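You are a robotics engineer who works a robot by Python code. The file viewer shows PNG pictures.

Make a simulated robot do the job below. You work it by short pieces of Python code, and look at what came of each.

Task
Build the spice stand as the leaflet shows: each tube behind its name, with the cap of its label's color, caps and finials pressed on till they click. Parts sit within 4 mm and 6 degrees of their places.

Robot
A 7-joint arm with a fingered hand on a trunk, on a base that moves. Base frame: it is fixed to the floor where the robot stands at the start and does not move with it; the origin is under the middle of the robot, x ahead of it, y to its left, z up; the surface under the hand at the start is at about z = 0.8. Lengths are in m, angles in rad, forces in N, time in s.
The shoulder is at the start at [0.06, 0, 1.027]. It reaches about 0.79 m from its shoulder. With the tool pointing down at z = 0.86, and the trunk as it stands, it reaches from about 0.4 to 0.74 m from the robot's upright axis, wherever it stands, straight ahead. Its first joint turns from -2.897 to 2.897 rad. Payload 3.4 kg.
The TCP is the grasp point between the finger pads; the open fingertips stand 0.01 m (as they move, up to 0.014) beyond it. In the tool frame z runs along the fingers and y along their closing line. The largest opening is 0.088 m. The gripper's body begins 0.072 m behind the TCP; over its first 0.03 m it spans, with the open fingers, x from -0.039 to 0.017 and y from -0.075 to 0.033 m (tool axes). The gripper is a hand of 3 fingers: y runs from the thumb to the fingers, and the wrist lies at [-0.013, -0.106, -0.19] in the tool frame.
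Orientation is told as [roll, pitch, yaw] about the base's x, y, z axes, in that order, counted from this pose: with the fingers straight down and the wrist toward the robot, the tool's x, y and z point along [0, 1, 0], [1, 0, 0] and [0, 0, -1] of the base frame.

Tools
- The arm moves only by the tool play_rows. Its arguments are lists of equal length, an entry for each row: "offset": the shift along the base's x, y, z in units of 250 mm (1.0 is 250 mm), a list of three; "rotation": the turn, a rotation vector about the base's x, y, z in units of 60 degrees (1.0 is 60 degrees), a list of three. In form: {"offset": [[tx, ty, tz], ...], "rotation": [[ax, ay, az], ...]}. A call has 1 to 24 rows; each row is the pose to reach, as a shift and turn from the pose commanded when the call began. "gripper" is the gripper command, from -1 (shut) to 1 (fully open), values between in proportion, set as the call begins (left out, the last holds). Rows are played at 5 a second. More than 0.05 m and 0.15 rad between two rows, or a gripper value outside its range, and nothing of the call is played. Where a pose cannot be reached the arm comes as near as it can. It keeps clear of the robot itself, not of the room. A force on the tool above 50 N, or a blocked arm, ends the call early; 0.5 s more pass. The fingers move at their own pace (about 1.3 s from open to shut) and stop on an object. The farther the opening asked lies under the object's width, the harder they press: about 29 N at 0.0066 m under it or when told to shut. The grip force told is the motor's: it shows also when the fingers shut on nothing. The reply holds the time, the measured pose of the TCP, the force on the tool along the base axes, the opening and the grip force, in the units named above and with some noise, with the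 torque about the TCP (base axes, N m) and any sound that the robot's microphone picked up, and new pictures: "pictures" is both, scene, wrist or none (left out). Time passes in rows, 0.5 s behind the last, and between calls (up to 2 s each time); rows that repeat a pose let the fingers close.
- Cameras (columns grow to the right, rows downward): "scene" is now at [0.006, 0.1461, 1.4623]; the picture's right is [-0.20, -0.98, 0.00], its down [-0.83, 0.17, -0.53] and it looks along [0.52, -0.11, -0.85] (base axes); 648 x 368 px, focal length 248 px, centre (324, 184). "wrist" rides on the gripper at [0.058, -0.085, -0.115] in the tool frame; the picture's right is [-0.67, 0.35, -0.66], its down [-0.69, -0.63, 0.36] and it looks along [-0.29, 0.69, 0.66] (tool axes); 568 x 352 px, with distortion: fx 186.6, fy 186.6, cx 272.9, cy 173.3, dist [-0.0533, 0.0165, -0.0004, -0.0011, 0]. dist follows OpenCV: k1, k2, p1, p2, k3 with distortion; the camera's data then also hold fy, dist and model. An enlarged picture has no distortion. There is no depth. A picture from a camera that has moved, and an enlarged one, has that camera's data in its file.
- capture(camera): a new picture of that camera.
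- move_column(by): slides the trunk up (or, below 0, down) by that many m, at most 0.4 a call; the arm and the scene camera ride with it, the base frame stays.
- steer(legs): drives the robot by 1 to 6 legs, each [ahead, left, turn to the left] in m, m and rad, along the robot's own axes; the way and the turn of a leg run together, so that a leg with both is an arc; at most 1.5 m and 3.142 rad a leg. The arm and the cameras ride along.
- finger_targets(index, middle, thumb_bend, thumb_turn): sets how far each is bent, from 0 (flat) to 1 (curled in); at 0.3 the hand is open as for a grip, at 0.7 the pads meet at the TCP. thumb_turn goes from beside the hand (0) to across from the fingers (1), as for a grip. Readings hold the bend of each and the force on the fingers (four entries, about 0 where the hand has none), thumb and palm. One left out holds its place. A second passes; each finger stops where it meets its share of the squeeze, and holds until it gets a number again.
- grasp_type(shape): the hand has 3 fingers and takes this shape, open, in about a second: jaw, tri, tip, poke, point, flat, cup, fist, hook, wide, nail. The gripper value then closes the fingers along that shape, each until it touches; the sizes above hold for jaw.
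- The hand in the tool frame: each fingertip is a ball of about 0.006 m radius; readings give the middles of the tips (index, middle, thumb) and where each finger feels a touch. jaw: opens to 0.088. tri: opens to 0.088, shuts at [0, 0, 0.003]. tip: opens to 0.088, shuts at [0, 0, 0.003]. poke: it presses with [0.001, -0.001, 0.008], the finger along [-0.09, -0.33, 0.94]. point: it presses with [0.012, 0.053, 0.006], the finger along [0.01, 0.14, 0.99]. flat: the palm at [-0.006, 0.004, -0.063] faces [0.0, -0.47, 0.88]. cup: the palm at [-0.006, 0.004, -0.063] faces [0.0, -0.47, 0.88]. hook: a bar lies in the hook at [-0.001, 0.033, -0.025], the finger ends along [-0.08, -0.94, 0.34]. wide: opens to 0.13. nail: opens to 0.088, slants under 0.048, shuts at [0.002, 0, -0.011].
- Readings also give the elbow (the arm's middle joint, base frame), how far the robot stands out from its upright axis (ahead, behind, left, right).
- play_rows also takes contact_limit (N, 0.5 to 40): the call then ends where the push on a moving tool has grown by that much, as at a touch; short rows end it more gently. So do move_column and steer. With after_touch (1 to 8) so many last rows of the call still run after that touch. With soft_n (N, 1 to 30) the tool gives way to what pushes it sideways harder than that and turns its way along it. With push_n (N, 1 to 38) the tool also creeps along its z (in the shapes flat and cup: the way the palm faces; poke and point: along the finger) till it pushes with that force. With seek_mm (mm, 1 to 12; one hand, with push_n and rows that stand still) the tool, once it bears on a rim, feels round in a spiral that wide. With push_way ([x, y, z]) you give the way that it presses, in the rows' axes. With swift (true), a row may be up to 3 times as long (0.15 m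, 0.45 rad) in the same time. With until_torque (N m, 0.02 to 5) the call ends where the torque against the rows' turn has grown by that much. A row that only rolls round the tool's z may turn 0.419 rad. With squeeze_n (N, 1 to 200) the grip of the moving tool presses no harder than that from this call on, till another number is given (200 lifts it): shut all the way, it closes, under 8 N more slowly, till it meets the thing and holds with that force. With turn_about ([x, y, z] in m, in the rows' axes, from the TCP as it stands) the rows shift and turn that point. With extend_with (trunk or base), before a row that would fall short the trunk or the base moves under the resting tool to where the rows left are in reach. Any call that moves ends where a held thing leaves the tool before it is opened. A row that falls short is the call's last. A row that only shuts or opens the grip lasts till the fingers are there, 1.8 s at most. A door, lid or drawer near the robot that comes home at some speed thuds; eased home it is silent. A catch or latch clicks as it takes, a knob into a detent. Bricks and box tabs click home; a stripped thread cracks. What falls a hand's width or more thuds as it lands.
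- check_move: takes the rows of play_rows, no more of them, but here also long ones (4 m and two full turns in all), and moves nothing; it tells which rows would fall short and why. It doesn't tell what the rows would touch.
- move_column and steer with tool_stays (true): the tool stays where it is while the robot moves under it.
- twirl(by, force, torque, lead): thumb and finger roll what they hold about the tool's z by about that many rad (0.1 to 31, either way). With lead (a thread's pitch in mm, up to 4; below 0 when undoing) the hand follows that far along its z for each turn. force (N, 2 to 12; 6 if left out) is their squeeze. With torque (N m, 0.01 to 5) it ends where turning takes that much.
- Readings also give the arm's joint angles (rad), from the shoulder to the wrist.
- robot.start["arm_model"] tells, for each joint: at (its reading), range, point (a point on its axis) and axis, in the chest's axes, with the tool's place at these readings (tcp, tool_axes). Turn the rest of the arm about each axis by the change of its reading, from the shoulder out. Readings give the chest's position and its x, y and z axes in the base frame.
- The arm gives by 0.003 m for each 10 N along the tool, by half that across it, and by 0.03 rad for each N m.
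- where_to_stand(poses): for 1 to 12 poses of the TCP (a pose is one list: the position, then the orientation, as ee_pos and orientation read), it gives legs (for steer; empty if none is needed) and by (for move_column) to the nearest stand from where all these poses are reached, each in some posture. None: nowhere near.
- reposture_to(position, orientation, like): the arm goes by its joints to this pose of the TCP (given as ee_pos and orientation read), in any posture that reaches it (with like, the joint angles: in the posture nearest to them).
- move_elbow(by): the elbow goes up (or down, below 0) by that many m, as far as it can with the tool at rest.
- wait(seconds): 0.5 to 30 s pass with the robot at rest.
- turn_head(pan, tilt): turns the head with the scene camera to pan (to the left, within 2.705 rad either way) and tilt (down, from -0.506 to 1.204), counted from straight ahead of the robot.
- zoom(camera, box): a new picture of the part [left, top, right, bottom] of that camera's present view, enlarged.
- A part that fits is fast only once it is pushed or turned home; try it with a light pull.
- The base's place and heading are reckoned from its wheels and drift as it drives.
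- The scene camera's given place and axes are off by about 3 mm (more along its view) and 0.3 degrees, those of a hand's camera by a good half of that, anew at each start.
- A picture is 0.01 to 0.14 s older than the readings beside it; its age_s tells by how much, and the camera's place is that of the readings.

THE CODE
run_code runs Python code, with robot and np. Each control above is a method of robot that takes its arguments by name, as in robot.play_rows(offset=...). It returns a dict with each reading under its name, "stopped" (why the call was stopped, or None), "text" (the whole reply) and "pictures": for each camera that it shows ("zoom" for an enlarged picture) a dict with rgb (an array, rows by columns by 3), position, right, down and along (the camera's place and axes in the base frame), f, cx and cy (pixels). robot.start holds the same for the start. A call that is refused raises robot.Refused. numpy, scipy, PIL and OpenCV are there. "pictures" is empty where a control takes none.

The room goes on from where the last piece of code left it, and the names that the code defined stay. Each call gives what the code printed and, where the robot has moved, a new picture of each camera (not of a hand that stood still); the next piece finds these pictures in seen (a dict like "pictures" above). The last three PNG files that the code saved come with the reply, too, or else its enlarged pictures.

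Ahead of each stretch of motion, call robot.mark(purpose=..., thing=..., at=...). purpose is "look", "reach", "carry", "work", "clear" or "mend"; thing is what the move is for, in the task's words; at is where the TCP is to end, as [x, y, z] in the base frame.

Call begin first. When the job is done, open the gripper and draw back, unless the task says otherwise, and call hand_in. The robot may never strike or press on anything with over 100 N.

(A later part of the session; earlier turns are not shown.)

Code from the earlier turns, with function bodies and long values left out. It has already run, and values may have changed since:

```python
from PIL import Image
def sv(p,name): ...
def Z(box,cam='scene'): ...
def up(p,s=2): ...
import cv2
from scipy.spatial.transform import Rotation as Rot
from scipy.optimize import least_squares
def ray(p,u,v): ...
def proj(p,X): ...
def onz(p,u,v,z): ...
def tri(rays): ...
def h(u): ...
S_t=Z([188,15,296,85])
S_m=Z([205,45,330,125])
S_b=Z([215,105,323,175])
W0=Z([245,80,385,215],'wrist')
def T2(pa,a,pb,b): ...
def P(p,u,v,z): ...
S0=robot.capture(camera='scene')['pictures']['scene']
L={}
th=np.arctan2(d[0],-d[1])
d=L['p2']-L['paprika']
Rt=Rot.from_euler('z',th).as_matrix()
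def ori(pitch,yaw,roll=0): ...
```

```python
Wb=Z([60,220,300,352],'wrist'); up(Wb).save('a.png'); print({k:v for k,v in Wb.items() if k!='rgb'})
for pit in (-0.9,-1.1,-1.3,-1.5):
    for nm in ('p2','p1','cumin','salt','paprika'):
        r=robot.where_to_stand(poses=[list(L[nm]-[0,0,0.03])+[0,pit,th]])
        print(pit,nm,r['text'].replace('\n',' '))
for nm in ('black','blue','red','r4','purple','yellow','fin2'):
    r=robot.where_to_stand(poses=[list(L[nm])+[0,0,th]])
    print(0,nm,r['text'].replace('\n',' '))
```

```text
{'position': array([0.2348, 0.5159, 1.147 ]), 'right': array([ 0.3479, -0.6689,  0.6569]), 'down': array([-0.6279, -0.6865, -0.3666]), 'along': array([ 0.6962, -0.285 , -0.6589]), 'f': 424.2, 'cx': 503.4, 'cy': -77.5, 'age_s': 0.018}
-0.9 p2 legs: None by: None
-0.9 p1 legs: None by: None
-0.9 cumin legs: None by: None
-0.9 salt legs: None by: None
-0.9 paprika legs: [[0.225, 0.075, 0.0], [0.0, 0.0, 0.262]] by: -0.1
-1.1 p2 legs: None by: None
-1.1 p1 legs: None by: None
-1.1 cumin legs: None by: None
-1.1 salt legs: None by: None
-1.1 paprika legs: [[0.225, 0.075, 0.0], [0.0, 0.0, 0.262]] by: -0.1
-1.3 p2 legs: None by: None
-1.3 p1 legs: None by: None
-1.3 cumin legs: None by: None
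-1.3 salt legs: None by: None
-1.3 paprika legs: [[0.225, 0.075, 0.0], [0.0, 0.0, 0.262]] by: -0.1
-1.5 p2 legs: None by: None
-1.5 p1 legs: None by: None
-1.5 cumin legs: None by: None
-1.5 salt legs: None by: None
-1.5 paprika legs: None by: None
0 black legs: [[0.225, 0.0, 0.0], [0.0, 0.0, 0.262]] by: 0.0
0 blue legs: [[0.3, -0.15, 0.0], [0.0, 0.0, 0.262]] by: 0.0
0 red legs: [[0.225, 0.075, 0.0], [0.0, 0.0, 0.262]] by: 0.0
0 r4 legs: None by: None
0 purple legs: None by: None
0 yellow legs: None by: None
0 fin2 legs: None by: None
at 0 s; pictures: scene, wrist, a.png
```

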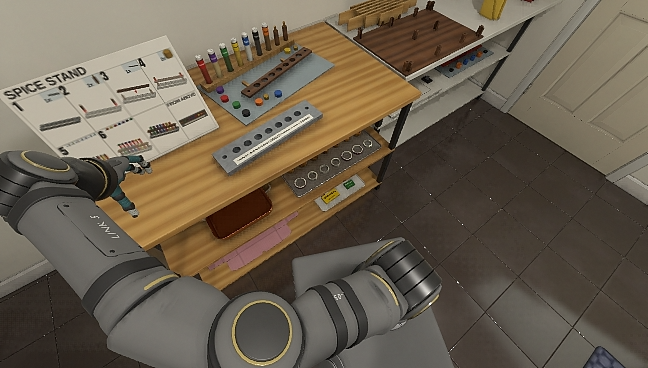

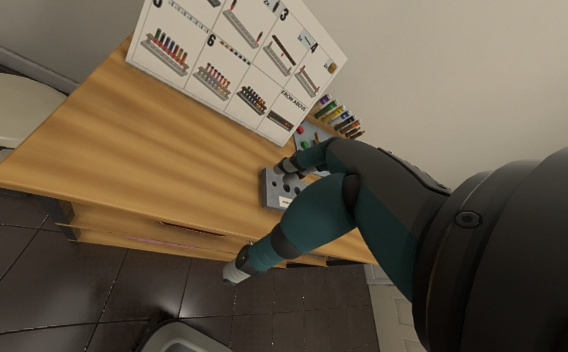

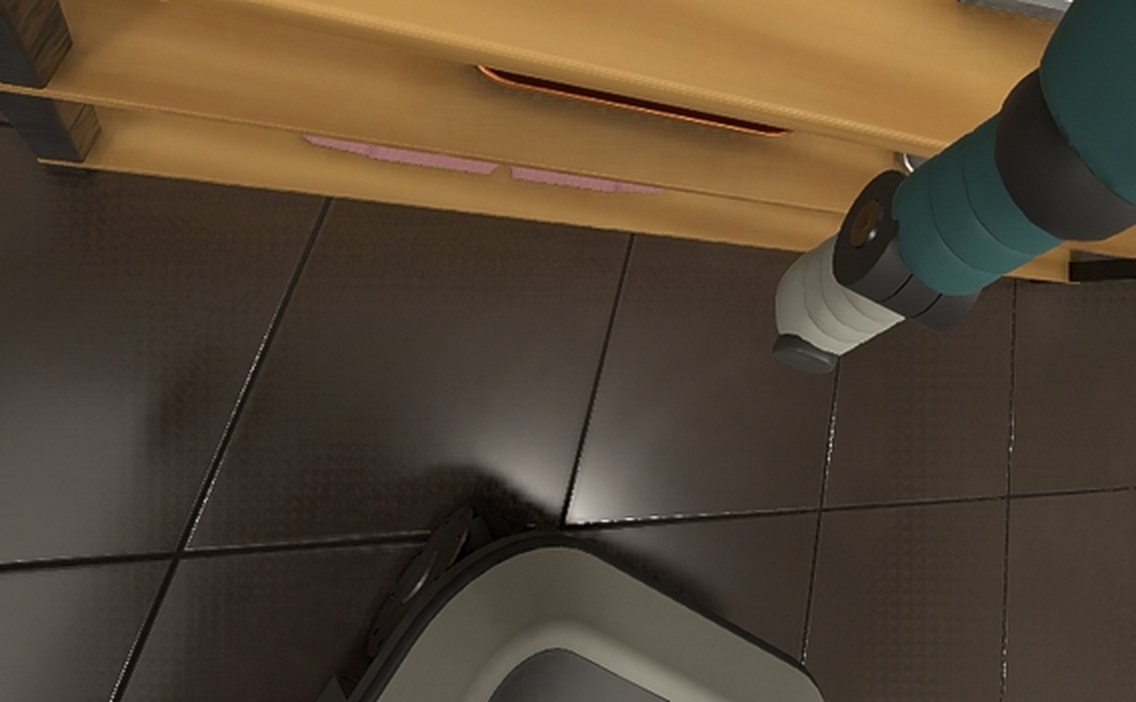

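```python
for z in (0.05,0.1,0.15,0.2,0.25,0.3):
    print(z,[P(Wb,*uv,z)[:2] for uv in [(600,547),(700,602),(795,657),(822,700),(545,532),(450,580),(352,700),(440,530)]])
for z in (0.05,0.1,0.15,0.2):
    print('shelf',z,[(Rt.T@P(Wb,*uv,z))[:2] for uv in [(40,162),(400,208),(800,252),(1078,282)]])
S_l=Z([270,90,430,230]); 
print(tri([ray(S_l,h(814),h(486)),ray(Wb,h(1078),h(282))]))
x,_=tri([ray(S_l,h(814),h(486)),ray(Wb,h(1078),h(282))]);print(Rt.T@x)
AM=robot.start['arm_model']
q0=np.array(AM['at']);PT=np.array(AM['point']);AX=np.array(AM['axis']);AX/=np.linalg.norm(AX,axis=1)[:,None];RG=np.array(AM['range'])
TCP0=np.array(AM['tcp']);TA0=np.array(AM['tool_axes']).T
def fk(q,pts=False):
    R=np.eye(3);t=np.zeros(3);ps=[]
    for i in range(7):
        ps.append(R@PT[i]+t)
        Ri=Rot.from_rotvec(AX[i]*(q[i]-q0[i])).as_matrix()
        t=t+R@(PT[i]-Ri@PT[i]);R=R@Ri
    if pts: return R@TCP0+t,R@TA0,np.array(ps)
    return R@TCP0+t,R@TA0
for q in (np.zeros(7),np.array([0,0,0,0.035,0,0,0]),np.array([0,-1.4,0,0.3,0,0,0])):
    print(fk(q,True))
```

```text
0.05 [array([0.2434, 0.0595]), array([ 0.244 , -0.0711]), array([ 0.2428, -0.2076]), array([ 0.2234, -0.2616]), array([0.2336, 0.1183]), array([0.1756, 0.1731]), array([0.0884, 0.1874]), array([0.2009, 0.2077])]
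0.1 [array([0.243 , 0.0803]), array([ 0.2436, -0.0444]), array([ 0.2424, -0.1746]), array([ 0.2239, -0.2261]), array([0.2336, 0.1365]), array([0.1783, 0.1887]), array([0.0951, 0.2024]), array([0.2025, 0.2218])]
0.15 [array([0.2426, 0.1011]), array([ 0.2432, -0.0176]), array([ 0.2421, -0.1417]), array([ 0.2244, -0.1907]), array([0.2337, 0.1546]), array([0.181 , 0.2043]), array([0.1017, 0.2174]), array([0.204 , 0.2358])]
0.2 [array([0.2422, 0.1219]), array([0.2428, 0.0091]), array([ 0.2417, -0.1087]), array([ 0.2249, -0.1553]), array([0.2338, 0.1727]), array([0.1837, 0.22  ]), array([0.1084, 0.2323]), array([0.2056, 0.2499])]
0.25 [array([0.2418, 0.1427]), array([0.2424, 0.0359]), array([ 0.2413, -0.0757]), array([ 0.2255, -0.1198]), array([0.2338, 0.1908]), array([0.1864, 0.2356]), array([0.1151, 0.2473]), array([0.2071, 0.2639])]
0.3 [array([0.2414, 0.1635]), array([0.2419, 0.0626]), array([ 0.241 , -0.0427]), array([ 0.226 , -0.0844]), array([0.2339, 0.2089]), array([0.1891, 0.2512]), array([0.1218, 0.2623]), array([0.2087, 0.2779])]
shelf 0.05 [array([0.5333, 0.4979]), array([0.5304, 0.2334]), array([ 0.5338, -0.2198]), array([ 0.5384, -0.7306])]
shelf 0.1 [array([0.5284, 0.4923]), array([0.5257, 0.2398]), array([ 0.5289, -0.1928]), array([ 0.5332, -0.6802])]
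shelf 0.15 [array([0.5235, 0.4866]), array([0.5209, 0.2462]), array([ 0.524 , -0.1657]), array([ 0.5281, -0.6299])]
shelf 0.2 [array([0.5186, 0.4809]), array([0.5162, 0.2526]), array([ 0.5191, -0.1387]), array([ 0.523 , -0.5796])]
(array([ 0.7615, -0.3917,  0.1107]), [0.9, 0.9])
[ 0.5329 -0.6704  0.1107]
(array([0.0911, 0.0099, 0.7866]), array([[ 0.0002, -0.7981,  0.6025],
       [ 1.    , -0.0008, -0.0013],
       [ 0.0015,  0.6025,  0.7981]]), array([[ 0.0607, -0.0013, -0.1532],
       [ 0.0608, -0.0015,  0.0003],
       [ 0.0609, -0.0016,  0.0784],
       [ 0.0953, -0.0019,  0.2607],
       [ 0.0611, -0.0021,  0.36  ],
       [ 0.0613, -0.0024,  0.5713],
       [ 0.0614, -0.0025,  0.6413]]))
(array([0.1095, 0.0099, 0.7864]), array([[ 0.0002, -0.7766,  0.6301],
       [ 1.    , -0.0008, -0.0013],
       [ 0.0015,  0.6301,  0.7766]]), array([[ 0.0607, -0.0013, -0.1532],
       [ 0.0608, -0.0015,  0.0003],
       [ 0.0609, -0.0016,  0.0784],
       [ 0.0953, -0.0019,  0.2607],
       [ 0.0646, -0.0021,  0.3612],
       [ 0.0722, -0.0024,  0.5723],
       [ 0.0747, -0.0025,  0.6422]]))
(array([-0.6605,  0.0107,  0.3134]), array([[ 0.0001, -0.899 , -0.438 ],
       [ 1.    ,  0.0007, -0.0013],
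       [ 0.0015, -0.438 ,  0.899 ]]), array([[ 0.0607, -0.0013, -0.1532],
       [ 0.0608, -0.0015,  0.0003],
       [-0.0162, -0.0015,  0.0137],
       [-0.1899, -0.0016,  0.0786],
       [-0.294 , -0.0016,  0.0932],
       [-0.4822, -0.0018,  0.1892],
       [-0.5445, -0.0018,  0.221 ]]))
at 0 s; pictures: 060_zoom.png
```

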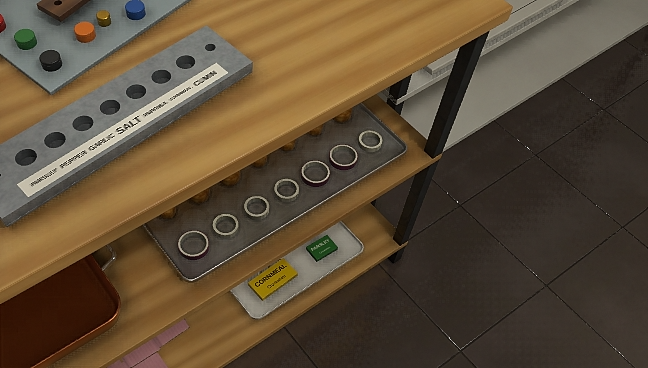

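```python
import time
Wc=Z([130,300,230,352],'wrist'); im=np.array(up(Wc)).astype(float); Image.fromarray(np.clip(255*(im/255)**0.5,0,255).astype(np.uint8)).save('a.png')
def TB(x): return Rt@np.array(x,float)
for y in (-0.4,-0.2,0.0):
  for x in (0.96,1.0,1.02,1.04,1.06,1.08,1.10):
    r=robot.where_to_stand(poses=[list(TB([x,y,0.92]))+[0,-1.1,th]])
    lg=r.get('legs')
    print(y,x,r['text'].replace('\n',' '), (Rt.T@np.array([lg[0][0],lg[0][1],0]))[:2] if lg else None)
print(robot.where_to_stand.__doc__)
```

```text
-0.4 0.96 legs: [[0.375, -0.225, 0.0], [0.0, 0.0, 0.524]] by: 0.0 [ 0.2492 -0.3594]
-0.4 1.0 legs: [[0.375, -0.225, 0.0], [0.0, 0.0, 0.524]] by: -0.1 [ 0.2492 -0.3594]
-0.4 1.02 legs: [[0.375, -0.225, 0.0], [0.0, 0.0, 0.524]] by: -0.1 [ 0.2492 -0.3594]
-0.4 1.04 legs: [[0.375, -0.225, 0.0], [0.0, 0.0, 0.524]] by: -0.1 [ 0.2492 -0.3594]
-0.4 1.06 legs: [[0.375, -0.225, 0.0], [0.0, 0.0, 0.524]] by: -0.1 [ 0.2492 -0.3594]
-0.4 1.08 legs: None by: None None
-0.4 1.1 legs: None by: None None
-0.2 0.96 legs: [[0.3, -0.075, 0.0], [0.0, 0.0, 0.524]] by: 0.0 [ 0.2426 -0.1918]
-0.2 1.0 legs: [[0.3, -0.075, 0.0], [0.0, 0.0, 0.524]] by: -0.1 [ 0.2426 -0.1918]
-0.2 1.02 legs: [[0.3, -0.075, 0.0], [0.0, 0.0, 0.524]] by: -0.1 [ 0.2426 -0.1918]
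-0.2 1.04 legs: [[0.3, -0.075, 0.0], [0.0, 0.0, 0.524]] by: -0.1 [ 0.2426 -0.1918]
-0.2 1.06 legs: [[0.3, -0.075, 0.0], [0.0, 0.0, 0.524]] by: -0.1 [ 0.2426 -0.1918]
-0.2 1.08 legs: None by: None None
-0.2 1.1 legs: None by: None None
0.0 0.96 legs: [[0.225, 0.075, 0.0], [0.0, 0.0, 0.262]] by: 0.0 [ 0.2359 -0.0242]
0.0 1.0 legs: [[0.225, 0.075, 0.0], [0.0, 0.0, 0.262]] by: -0.1 [ 0.2359 -0.0242]
0.0 1.02 legs: [[0.225, 0.075, 0.0], [0.0, 0.0, 0.262]] by: -0.1 [ 0.2359 -0.0242]
0.0 1.04 legs: [[0.225, 0.075, 0.0], [0.0, 0.0, 0.262]] by: -0.1 [ 0.2359 -0.0242]
0.0 1.06 legs: None by: None None
0.0 1.08 legs: None by: None None
0.0 1.1 legs: None by: None None
None
at 0 s; pictures: scene, wrist, a.png
```

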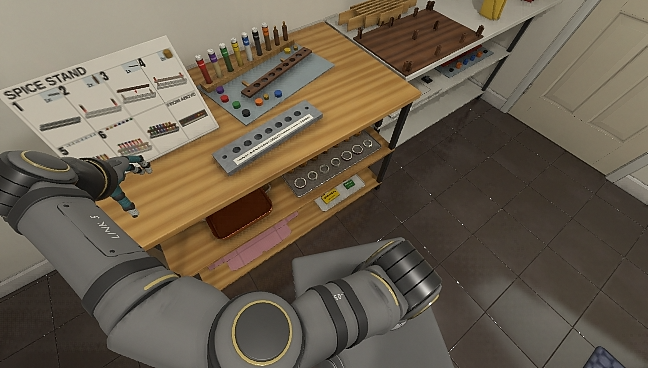

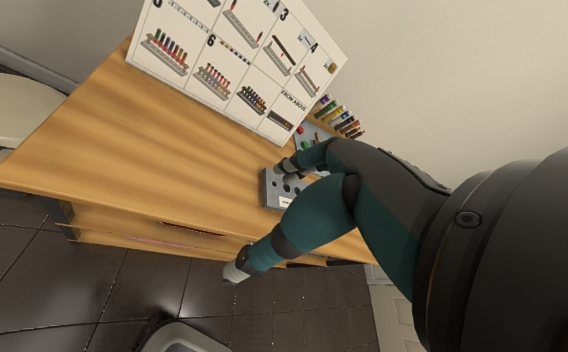

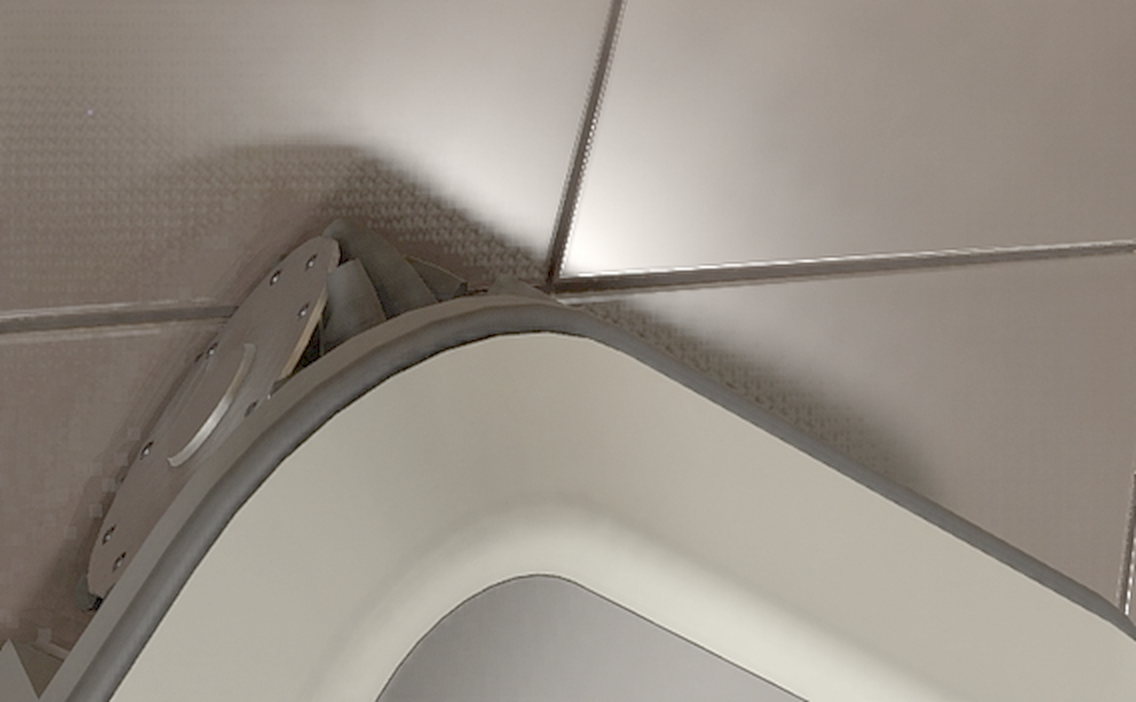

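```python
R0=np.array([[0,1,0],[1,0,0],[0,0,-1.]]).T
def o2R(o): return Rot.from_euler('xyz',o).as_matrix()@R0
def R2o(R): return Rot.from_matrix(R@R0.T).as_euler('xyz')
def G(psi,al,roll=0):
    psi=np.radians(psi);al=np.radians(al)
    z=np.array([np.sin(al)*np.cos(psi),np.sin(al)*np.sin(psi),-np.cos(al)]);y=np.array([np.sin(psi),-np.cos(psi),0]);x=np.cross(y,z)
    return np.array([x,y,z]).T@Rot.from_euler('x',np.radians(roll)).as_matrix()
WV=np.array([-0.013,-0.106,-0.19])
cur_p=np.array(robot.start['ee_pos']);cur_R=o2R(robot.start['orientation'])
def rows_for(poses,p0,Rr):
    return dict(offset=[list((p-p0)/0.25) for p,R in poses],rotation=[list(Rot.from_matrix(R@Rr.T).as_rotvec()/np.radians(60)) for p,R in poses])
sh=np.array([0.06,0,1.0257])
Rg=G(29+15,90)
print(Rg@WV)
dirv=np.array([np.cos(np.radians(15)),np.sin(np.radians(15)),0])
poses=[(sh+dirv*d,Rg) for d in (0.6,0.7,0.74,0.76,0.77,0.78,0.785,0.79,0.795,0.80,0.81)]
r=robot.check_move(**rows_for(poses,cur_p,cur_R)); print(r['text'])
print(r.keys())
```

```text
[-0.2103 -0.0557 -0.013 ]
would fall short: row 9, 10, 11 (row 9: joint 2 at its end (1 is at the shoulder); short by 0.004 m and 0.0 rad; no clear posture reaches the last pose from here; it does with the base 0.1 m ahead and 0.0 to the left; with extend_with the robot looks for a place from which the rows are in reach)
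fingertips at the last pose, as now bent (base frame): [[0.879, 0.176, 1.032], [0.88, 0.176, 1.018], [0.809, 0.246, 1.027]]
dict_keys(['stopped', 'text', 'would fall short', 'fingertips at the last pose, as now bent (base frame)', 'pictures'])
at 0 s; pictures: scene, wrist
```

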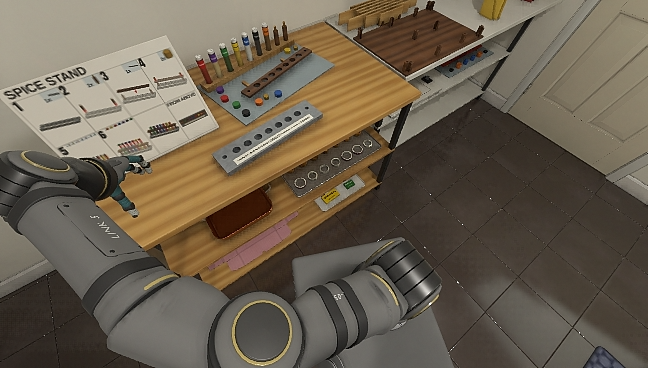

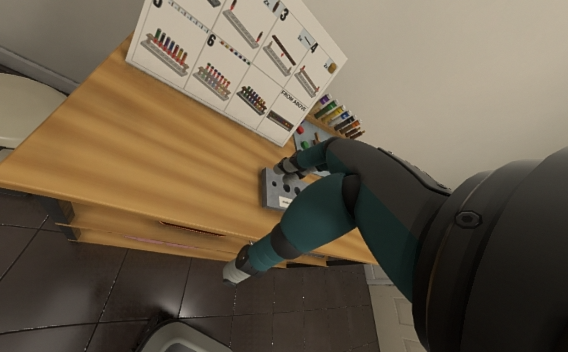

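```python
def ik(p,R,qi,wreg=0.02,qref=None):
    qref=np.array(qi if qref is None else qref,float)
    def f(q):
        pp,RR=fk(q)
        return np.r_[(pp-p)*10,Rot.from_matrix(RR@R.T).as_rotvec()*2,wreg*(q-qref)*np.array([1,.2,2,.2,.3,.3,.3])]
    s=least_squares(f,np.clip(qi,RG[:,0]+1e-3,RG[:,1]-1e-3),bounds=(RG[:,0],RG[:,1]))
    pp,RR=fk(s.x)
    return s.x,np.linalg.norm(pp-p),np.linalg.norm(Rot.from_matrix(RR@R.T).as_rotvec())
qn=np.array([0,0.8,0,1.4,0,0.3,0])
ch=np.array([0,0,1.0254])
for nm,p,R in [('ready',[0.55,-0.10,1.05],G(20,72)),('ready2',[0.60,-0.06,1.03],G(22,75)),('post',[0.835,-0.02,0.89],G(28,75)),('down',[0.68,0.1,0.82],G(107,0)),('hL',[0.38,0.49,0.89],G(70,75)),('hL',[0.38,0.49,0.89],G(28,75)),('hR',[0.416,0.14,0.89],G(28,75)),('hR',[0.416,0.14,0.89],G(70,75)),('hR',[0.416,0.14,0.89],G(100,75)),('hR',[0.416,0.14,0.89],G(0,75)),('rail',[0.40,0.315,0.91],G(96,0))]:
    for qi in (qn,qn+[0,0,0,0,1,0.3,1],qn+[0,0,0,0,-1,0.3,-1],qn+[0,0,0,0,0,-0.8,1.5]):
        q,e,er=ik(np.array(p)-ch,R,qi)
        print(nm,q.round(2),round(e,4),round(er,3),fk(q,True)[2][[3,5]].round(2).tolist())
```

```text
ready [ 0.17  0.01 -0.04  2.32  0.2  -0.52  1.23] 0.0 0.0 [[0.1, -0.01, 0.26], [0.34, -0.06, 0.07]]
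ready [ 0.17  0.01 -0.04  2.32  0.2  -0.52  1.23] 0.0 0.0 [[0.1, -0.01, 0.26], [0.34, -0.06, 0.07]]
ready [-1.48 -0.84 -1.47  2.32 -2.54  0.84 -3.  ] 0.0001 0.0 [[0.08, -0.19, 0.18], [0.34, -0.06, 0.07]]
ready [ 0.17  0.01 -0.04  2.32  0.2  -0.52  1.23] 0.0 0.0 [[0.1, -0.01, 0.26], [0.34, -0.06, 0.07]]
ready2 [ 0.08  0.23 -0.01  2.17  0.31 -0.64  1.2 ] 0.0 0.0 [[0.15, -0.01, 0.25], [0.39, -0.03, 0.04]]
ready2 [ 0.08  0.23 -0.02  2.17  0.31 -0.64  1.2 ] 0.0 0.0 [[0.15, -0.01, 0.25], [0.39, -0.03, 0.04]]
ready2 [ 0.07  0.23 -0.02  2.17 -2.83  0.64 -1.94] 0.0 0.0 [[0.15, -0.01, 0.25], [0.39, -0.03, 0.04]]
ready2 [ 0.07  0.23 -0.02  2.17  0.31 -0.64  1.2 ] 0.0 0.0 [[0.15, -0.01, 0.25], [0.39, -0.03, 0.04]]
post [ 0.03  1.45  0.01  0.55  0.61 -0.26  0.83] 0.0 0.0 [[0.32, -0.01, -0.0], [0.62, -0.01, -0.1]]
post [ 0.02  1.45 -0.01  0.54  0.62 -0.26  0.85] 0.0 0.0 [[0.32, -0.01, -0.0], [0.62, -0.01, -0.1]]
post [ 0.01  1.45 -0.03  0.55 -2.52  0.25 -2.28] 0.0 0.0 [[0.32, -0.01, -0.0], [0.62, -0.01, -0.1]]
post [ 0.02  1.45 -0.01  0.55  0.62 -0.26  0.85] 0.0 0.0 [[0.32, -0.01, -0.0], [0.62, -0.01, -0.1]]
down [-0.1   1.01  0.03  1.08  0.22  0.42 -0.37] 0.0 0.0 [[0.3, 0.02, 0.11], [0.58, 0.06, -0.02]]
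down [-0.1   1.01  0.02  1.08  0.24  0.42 -0.38] 0.0 0.0 [[0.3, 0.02, 0.11], [0.58, 0.06, -0.02]]
down [-0.09  1.01  0.04  1.08  0.2   0.42 -0.36] 0.0 0.0 [[0.3, 0.02, 0.11], [0.58, 0.06, -0.02]]
down [-0.08  1.01  0.06  1.08  0.17  0.42 -0.34] 0.0 0.0 [[0.3, 0.02, 0.11], [0.58, 0.06, -0.02]]
hL [-0.96  0.81  0.22  1.86  0.67 -1.05  0.98] 0.0 0.0 [[0.18, 0.18, 0.16], [0.22, 0.35, -0.1]]
hL [-0.98  0.8   0.2   1.86  0.68 -1.04  0.99] 0.0 0.0 [[0.17, 0.18, 0.16], [0.22, 0.35, -0.1]]
hL [-0.98  0.8   0.19  1.86 -2.46  1.04 -2.15] 0.0 0.0 [[0.17, 0.18, 0.16], [0.22, 0.35, -0.1]]
hL [-0.97  0.8   0.21  1.86  0.68 -1.05  0.98] 0.0 0.0 [[0.17, 0.18, 0.16], [0.22, 0.35, -0.1]]
hL [-1.25  1.15  0.19  1.14  1.55 -1.5   0.54] 0.0 0.0 [[0.13, 0.24, 0.08], [0.17, 0.5, -0.1]]
hL [-1.26  1.15  0.17  1.14  1.57 -1.49  0.54] 0.0 0.0 [[0.13, 0.24, 0.08], [0.17, 0.5, -0.1]]
hL [-1.26  1.15  0.17  1.14 -1.57  1.49 -2.6 ] 0.0 0.0 [[0.13, 0.24, 0.08], [0.17, 0.5, -0.1]]
hL [-1.24  1.15  0.2   1.14  1.54 -1.5   0.54] 0.0 0.0 [[0.14, 0.24, 0.08], [0.17, 0.5, -0.1]]
hR [-0.63  0.54  0.17  2.57  0.98 -1.42  1.32] 0.0038 0.016 [[0.19, 0.1, 0.21], [0.2, 0.15, -0.1]]
hR [-0.64  0.54  0.16  2.57  0.98 -1.42  1.33] 0.0038 0.016 [[0.19, 0.1, 0.21], [0.2, 0.15, -0.1]]
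hR [-0.65  0.54  0.15  2.57 -2.16  1.41 -1.81] 0.0039 0.016 [[0.19, 0.1, 0.21], [0.2, 0.15, -0.1]]
hR [-0.63  0.54  0.17  2.57  0.98 -1.42  1.32] 0.0038 0.016 [[0.19, 0.1, 0.21], [0.2, 0.15, -0.1]]
hR [ 0.02  0.56 -0.    2.57 -0.62 -1.37  1.43] 0.0108 0.042 [[0.23, -0.0, 0.2], [0.27, -0.01, -0.11]]
hR [-0.    0.56 -0.02  2.57  2.53  1.38 -1.71] 0.0109 0.042 [[0.23, -0.0, 0.2], [0.27, -0.01, -0.11]]
hR [-1.53  1.71 -1.09  2.57 -2.86  1.67 -0.3 ] 0.0109 0.042 [[0.1, 0.25, -0.05], [0.27, -0.01, -0.11]]
hR [ 0.    0.56 -0.02  2.57 -0.62 -1.38  1.43] 0.0108 0.042 [[0.23, -0.0, 0.2], [0.27, -0.01, -0.11]]
hR [ 0.18  0.61 -0.03  2.27  1.79  1.31 -1.47] 0.0 0.0 [[0.24, -0.04, 0.19], [0.34, -0.06, -0.1]]
hR [ 0.17  0.61 -0.04  2.27  1.8   1.32 -1.47] 0.0 0.0 [[0.24, -0.03, 0.19], [0.34, -0.06, -0.1]]
hR [ 0.19  0.61 -0.02  2.27  1.79  1.31 -1.47] 0.0 0.0 [[0.24, -0.04, 0.19], [0.34, -0.06, -0.1]]
hR [ 0.17  0.61 -0.04  2.27 -1.34 -1.32  1.67] 0.0 0.0 [[0.24, -0.03, 0.19], [0.34, -0.06, -0.1]]
hR [-0.78  0.64  0.19  2.23  1.62 -1.49  1.14] 0.0 0.0 [[0.19, 0.13, 0.19], [0.23, 0.25, -0.1]]
hR [-0.79  0.64  0.18  2.23  1.63 -1.48  1.14] 0.0 0.0 [[0.18, 0.13, 0.19], [0.23, 0.25, -0.1]]
hR [-0.79  0.64  0.18  2.23 -1.52  1.48 -2.01] 0.0 0.0 [[0.19, 0.13, 0.19], [0.23, 0.25, -0.1]]
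hR [-0.78  0.64  0.2   2.23  1.62 -1.49  1.14] 0.0 0.0 [[0.19, 0.13, 0.19], [0.23, 0.25, -0.1]]
rail [-0.76  0.3   0.15  1.93 -0.92  0.63  1.48] 0.0 0.0 [[0.14, 0.08, 0.24], [0.3, 0.29, 0.07]]
rail [-0.76  0.3   0.15  1.93 -0.92  0.63  1.48] 0.0 0.0 [[0.14, 0.08, 0.24], [0.3, 0.29, 0.07]]
rail [-0.75  0.3   0.16  1.93 -0.93  0.63  1.48] 0.0 0.0 [[0.14, 0.08, 0.24], [0.3, 0.29, 0.07]]
rail [-0.75  0.3   0.16  1.93 -0.93  0.63  1.48] 0.0 0.0 [[0.14, 0.08, 0.24], [0.3, 0.29, 0.07]]
at 0 s; pictures: none, as the robot has not moved
```

```python
LOG=[]
def st(r,show=True):
    global last
    last=r
    if show:
        keys=['t','stopped','ee_pos','orientation','force','moment','finger_gap','finger_force','finger forces','joint angles','chest position','robot x, y, heading']
        print(' | '.join(f"{k}: {r.get(k)}" for k in keys))
        extra=[l for l in r['text'].split('\n') if not any(l.startswith(k+':') for k in keys+['shape','bend','fingertips','elbow','trunk travel left (down, up)','stands out','chest axes','head pan, tilt'])]
        if extra: print('   >>',' / '.join(extra))
    return r
pr=np.array([0.60,-0.08,1.03]);Rr=G(22,75)
q,e,er=ik(pr-ch,Rr,qn); print(q)
robot.mark(purpose='reach',thing='first post',at=list(pr))
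r=st(robot.reposture_to(position=list(pr),orientation=list(R2o(Rr)),like=list(q)))
print(r['stands out'],r['elbow'])
```

```text
[ 0.1305  0.2332 -0.0232  2.1583  0.2103 -0.6219  1.2691]
t: 3.3 | stopped: None | ee_pos: [0.5989, -0.0792, 1.03] | orientation: [1.309, -0.002, -1.186] | force: [-0.2, -0.5, -1.0] | moment: [0.0, 0.01, -0.04] | finger_gap: 0.0876 | finger_force: 0.1 | finger forces: [0.1, 0.1, 0.0, 0.2, 0.0, 0.0] | joint angles: [0.147, 0.239, -0.012, 2.155, 0.202, -0.625, 1.272] | chest position: [-0.0009, -0.0, 1.0258] | robot x, y, heading: [0.0004, -0.0011, -0.002]
[0.629, 0.27, 0.281, 0.278] [0.153, -0.0136, 1.2723]
at 3 s; pictures: scene, wrist
```

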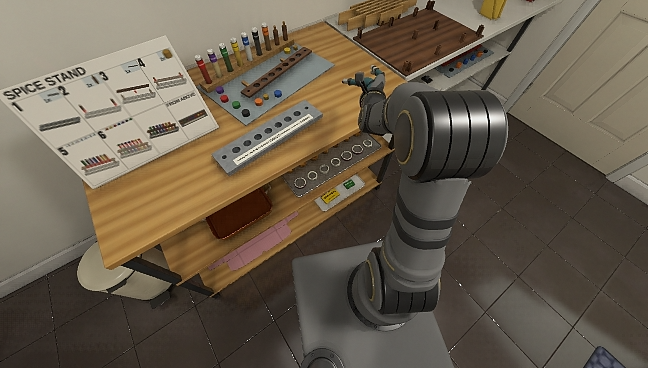

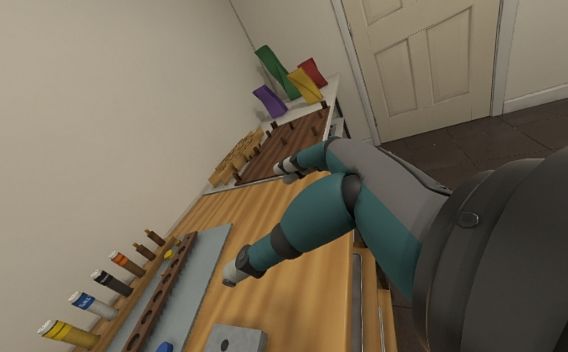

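```python
import os,glob,pickle
def hires(cam,box,zoom=6.0):
    """stitch enlarged tiles to one pinhole picture (continuous px: centre of pixel i is i+0.5)"""
    W,H=(648,368) if cam=='scene' else (568,352)
    tw,thh=W/zoom,H/zoom
    l,t,rr,b=box
    ov=0.92 if cam=='scene' else 0.8
    nx=max(1,int(np.ceil((rr-l-tw)/(tw*ov)))+1);ny=max(1,int(np.ceil((b-t-thh)/(thh*ov)))+1)
    xs=np.linspace(l,rr-tw,nx) if nx>1 else [(l+rr-tw)/2]; ys=np.linspace(t,b-thh,ny) if ny>1 else [(t+b-thh)/2]
    tiles=[]
    for y in ys:
        for x in xs:
            x=float(np.clip(x,0,W-tw));y=float(np.clip(y,0,H-thh))
            tiles.append(robot.zoom(camera=cam,box=[x,y,x+tw,y+thh])['pictures']['zoom'])
    f=float(np.median([p['f'] for p in tiles]))
    x0=min(-p['cx']/p['f'] for p in tiles);x1=max((p['rgb'].shape[1]-p['cx'])/p['f'] for p in tiles)
    y0=min(-p['cy']/p['f'] for p in tiles);y1=max((p['rgb'].shape[0]-p['cy'])/p['f'] for p in tiles)
    cx,cy=-x0*f,-y0*f;Wd,Hd=int((x1-x0)*f),int((y1-y0)*f)
    acc=np.zeros((Hd,Wd,3),np.float32);wt=np.zeros((Hd,Wd),np.float32)
    for p in tiles:
        s=f/p['f'];M=np.array([[s,0,cx-s*p['cx']+0.5*s-0.5],[0,s,cy-s*p['cy']+0.5*s-0.5]])
        hh,ww=p['rgb'].shape[:2]
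        w=np.minimum.outer(np.minimum(np.arange(hh),np.arange(hh)[::-1]),np.minimum(np.arange(ww),np.arange(ww)[::-1])).astype(np.float32)**2
        w2=cv2.warpAffine(w,M,(Wd,Hd));acc+=cv2.warpAffine(p['rgb'].astype(np.float32),M,(Wd,Hd),flags=cv2.INTER_CUBIC,borderMode=cv2.BORDER_REPLICATE)*w2[...,None];wt+=w2
    rgb=np.clip(acc/np.maximum(wt,1e-6)[...,None],0,255).astype(np.uint8)
    out={k:np.mean([p[k] for p in tiles],0) for k in('position','right','down','along')}
    out.update(rgb=rgb,f=f,cx=cx-0.5,cy=cy-0.5,cam=cam,spread=np.ptp([p['position'] for p in tiles],axis=0))   # cx,cy now in index coordinates
    return out
t0=time.time()
V={}
V['s0']=hires('scene',[180,10,345,185]);V['w0']=hires('wrist',[25,210,280,352])
print(time.time()-t0)
for k in V: print(k,V[k]['rgb'].shape,V[k]['f'],V[k]['position'],V[k]['spread'])
sv(V['s0'],'a.png');sv(V['w0'],'b.png')
print(os.getcwd(),len(os.listdir('.')))
```

```text
17.900369882583618
s0 (1050, 990, 3) 1485.6 [0.0067 0.1447 1.462 ] [0. 0. 0.]
w0 (842, 1505, 3) 1048.9 [ 0.4785 -0.0359  1.117 ] [0. 0. 0.]
/workdir/runs/start0 10
at 3 s; pictures: a.png, b.png
```

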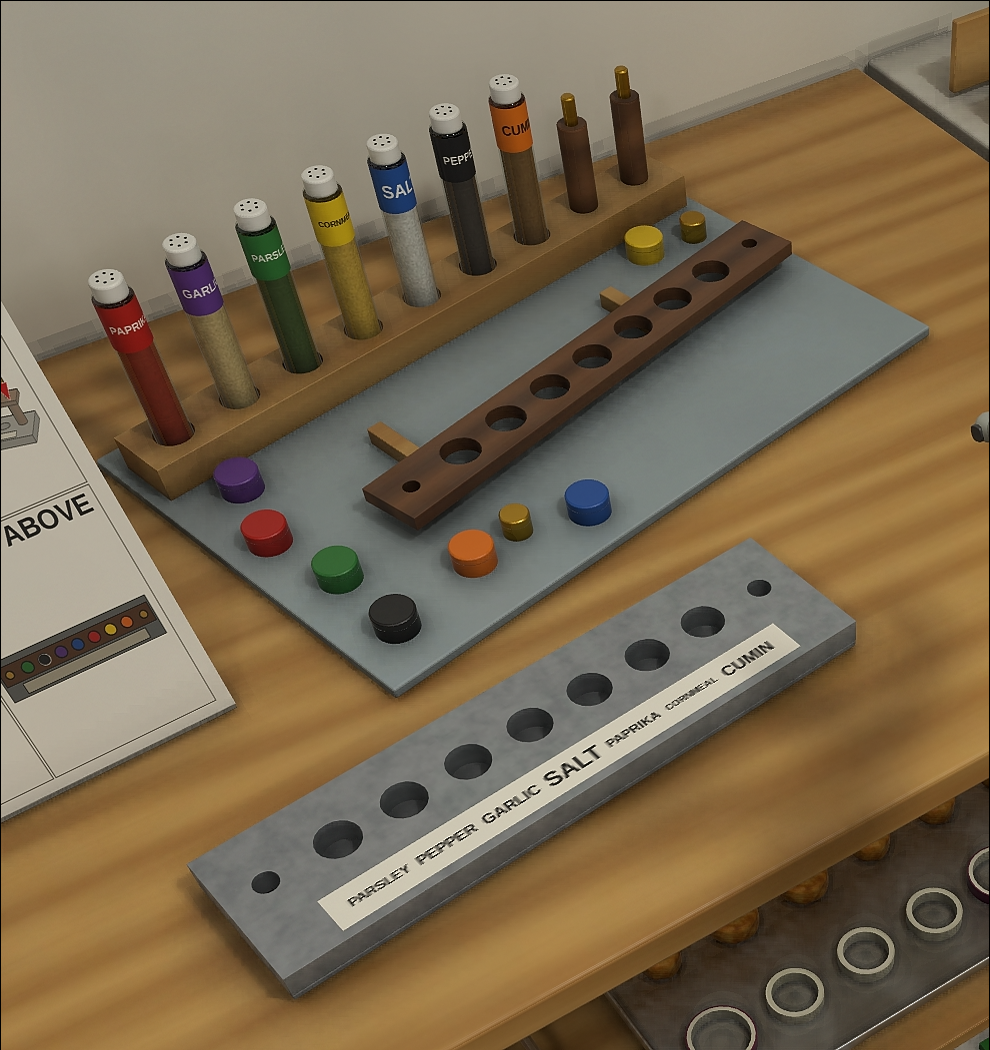

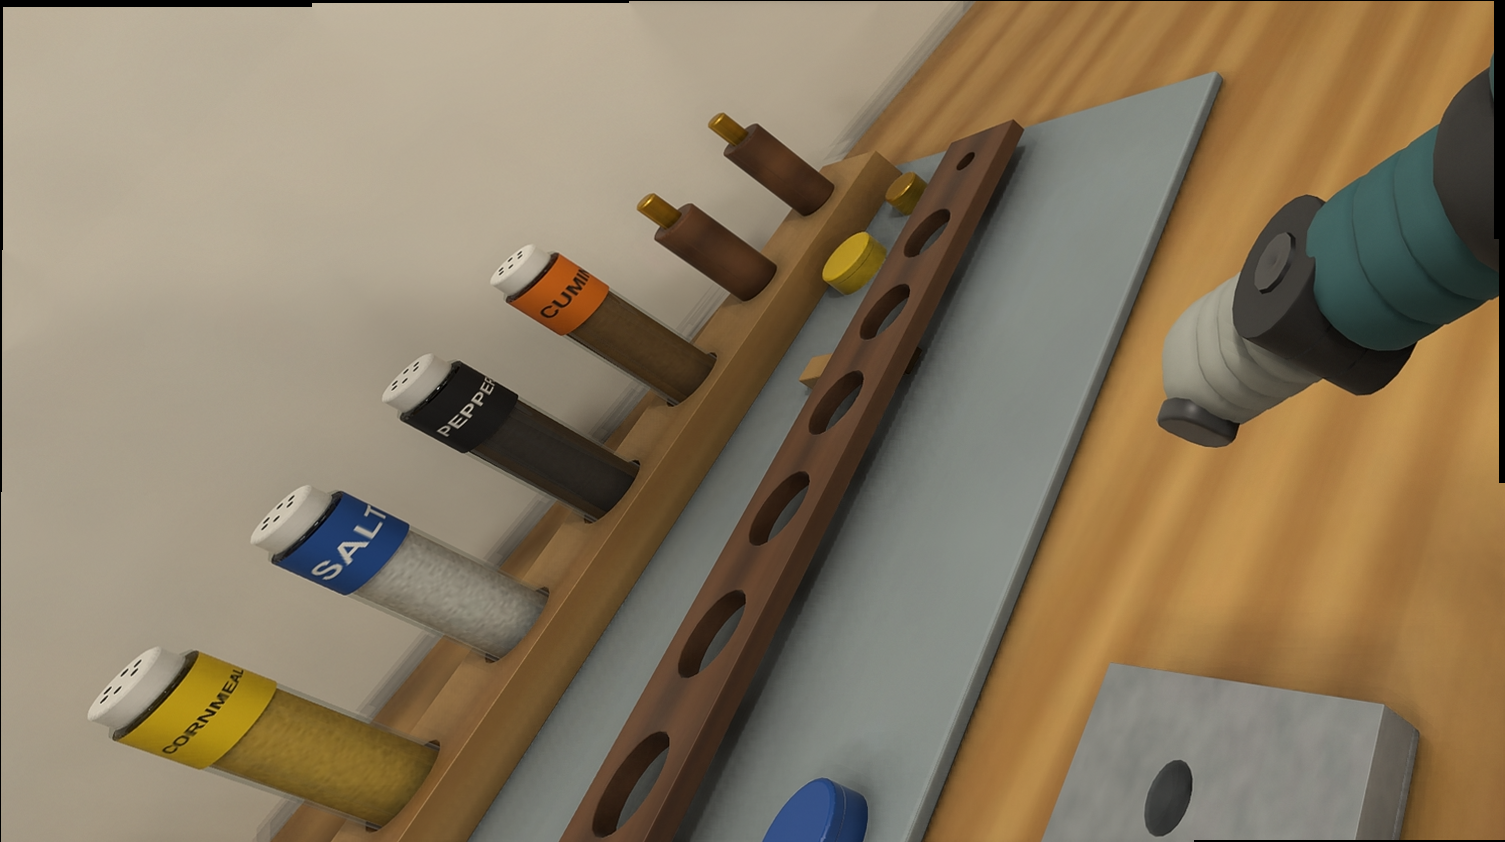

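```python
def leg_to(xy,hd):
    x,y,h0=last['robot x, y, heading']
    d=Rot.from_euler('z',-h0).as_matrix()[:2,:2]@(np.array(xy[:2])-[x,y]);t=hd-h0
    if abs(t)<1e-4: return [float(d[0]),float(d[1]),float(t)]
    Vm=np.array([[np.sin(t)/t,-(1-np.cos(t))/t],[(1-np.cos(t))/t,np.sin(t)/t]])
    a=np.linalg.solve(Vm,d);return [float(a[0]),float(a[1]),float(t)]
tgt=TB([0.255,-0.385,0]); lg=leg_to(tgt,th); print(tgt,lg)
robot.mark(purpose='reach',thing='first post',at=list(tgt+Rt@pr))
r=st(robot.steer(legs=[lg]))
print(Rt.T@np.r_[r['robot x, y, heading'][:2],0], r['robot x, y, heading'][2]-th)
```

```text
[ 0.3908 -0.246   0.    ] [0.3329829127641531, -0.32366970282593965, 0.42604553007749446]
t: 6.1 | stopped: None | ee_pos: [0.9618, -0.0654, 1.0305] | orientation: [1.308, -0.002, -0.761] | force: [0.2, -0.2, -0.2] | moment: [-0.01, -0.02, -0.02] | finger_gap: 0.0876 | finger_force: 0.0 | finger forces: [0.1, 0.1, 0.0, 0.1, 0.1, 0.0] | joint angles: [0.147, 0.239, -0.01, 2.155, 0.204, -0.623, 1.271] | chest position: [0.3823, -0.2379, 1.0265] | robot x, y, heading: [0.3816, -0.2401, 0.426]
[ 0.249  -0.3758  0.    ] 0.0019544699225055306
at 6 s; pictures: scene, wrist
```

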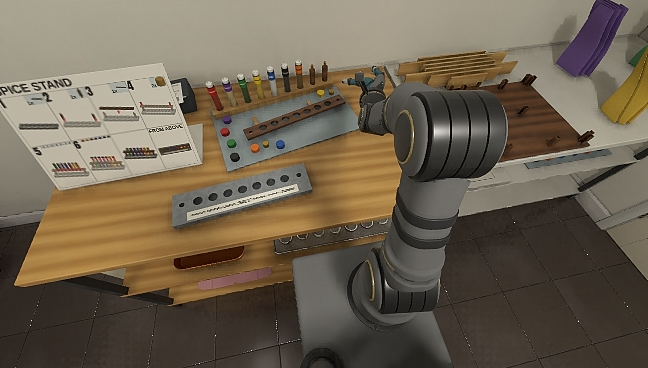

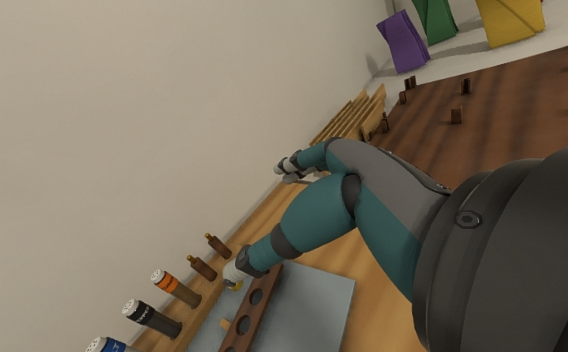

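```python
V['s1']=hires('scene',[165,52,375,235]);V['w1']=hires('wrist',[85,222,365,352]);V['s1b']=hires('scene',[120,235,340,335],zoom=3)
sv(V['s1'],'a.png');sv(V['w1'],'b.png');sv(V['s1b'],'c.png')
for k in V: print(k,V[k]['rgb'].shape,V[k]['f'],V[k]['position'],V[k]['spread'])
```

```text
s0 (1050, 990, 3) 1485.6 [0.0067 0.1447 1.462 ] [0. 0. 0.]
w0 (842, 1505, 3) 1048.9 [ 0.4785 -0.0359  1.117 ] [0. 0. 0.]
s1 (1098, 1260, 3) 1485.6 [ 0.3294 -0.1041  1.462 ] [0. 0. 0.]
w1 (767, 1646, 3) 1038.8 [ 0.8343 -0.0754  1.1161] [0. 0. 0.]
s1b (367, 660, 3) 742.8 [ 0.3294 -0.1041  1.462 ] [0. 0. 0.]
at 6 s; pictures: a.png, b.png, c.png
```

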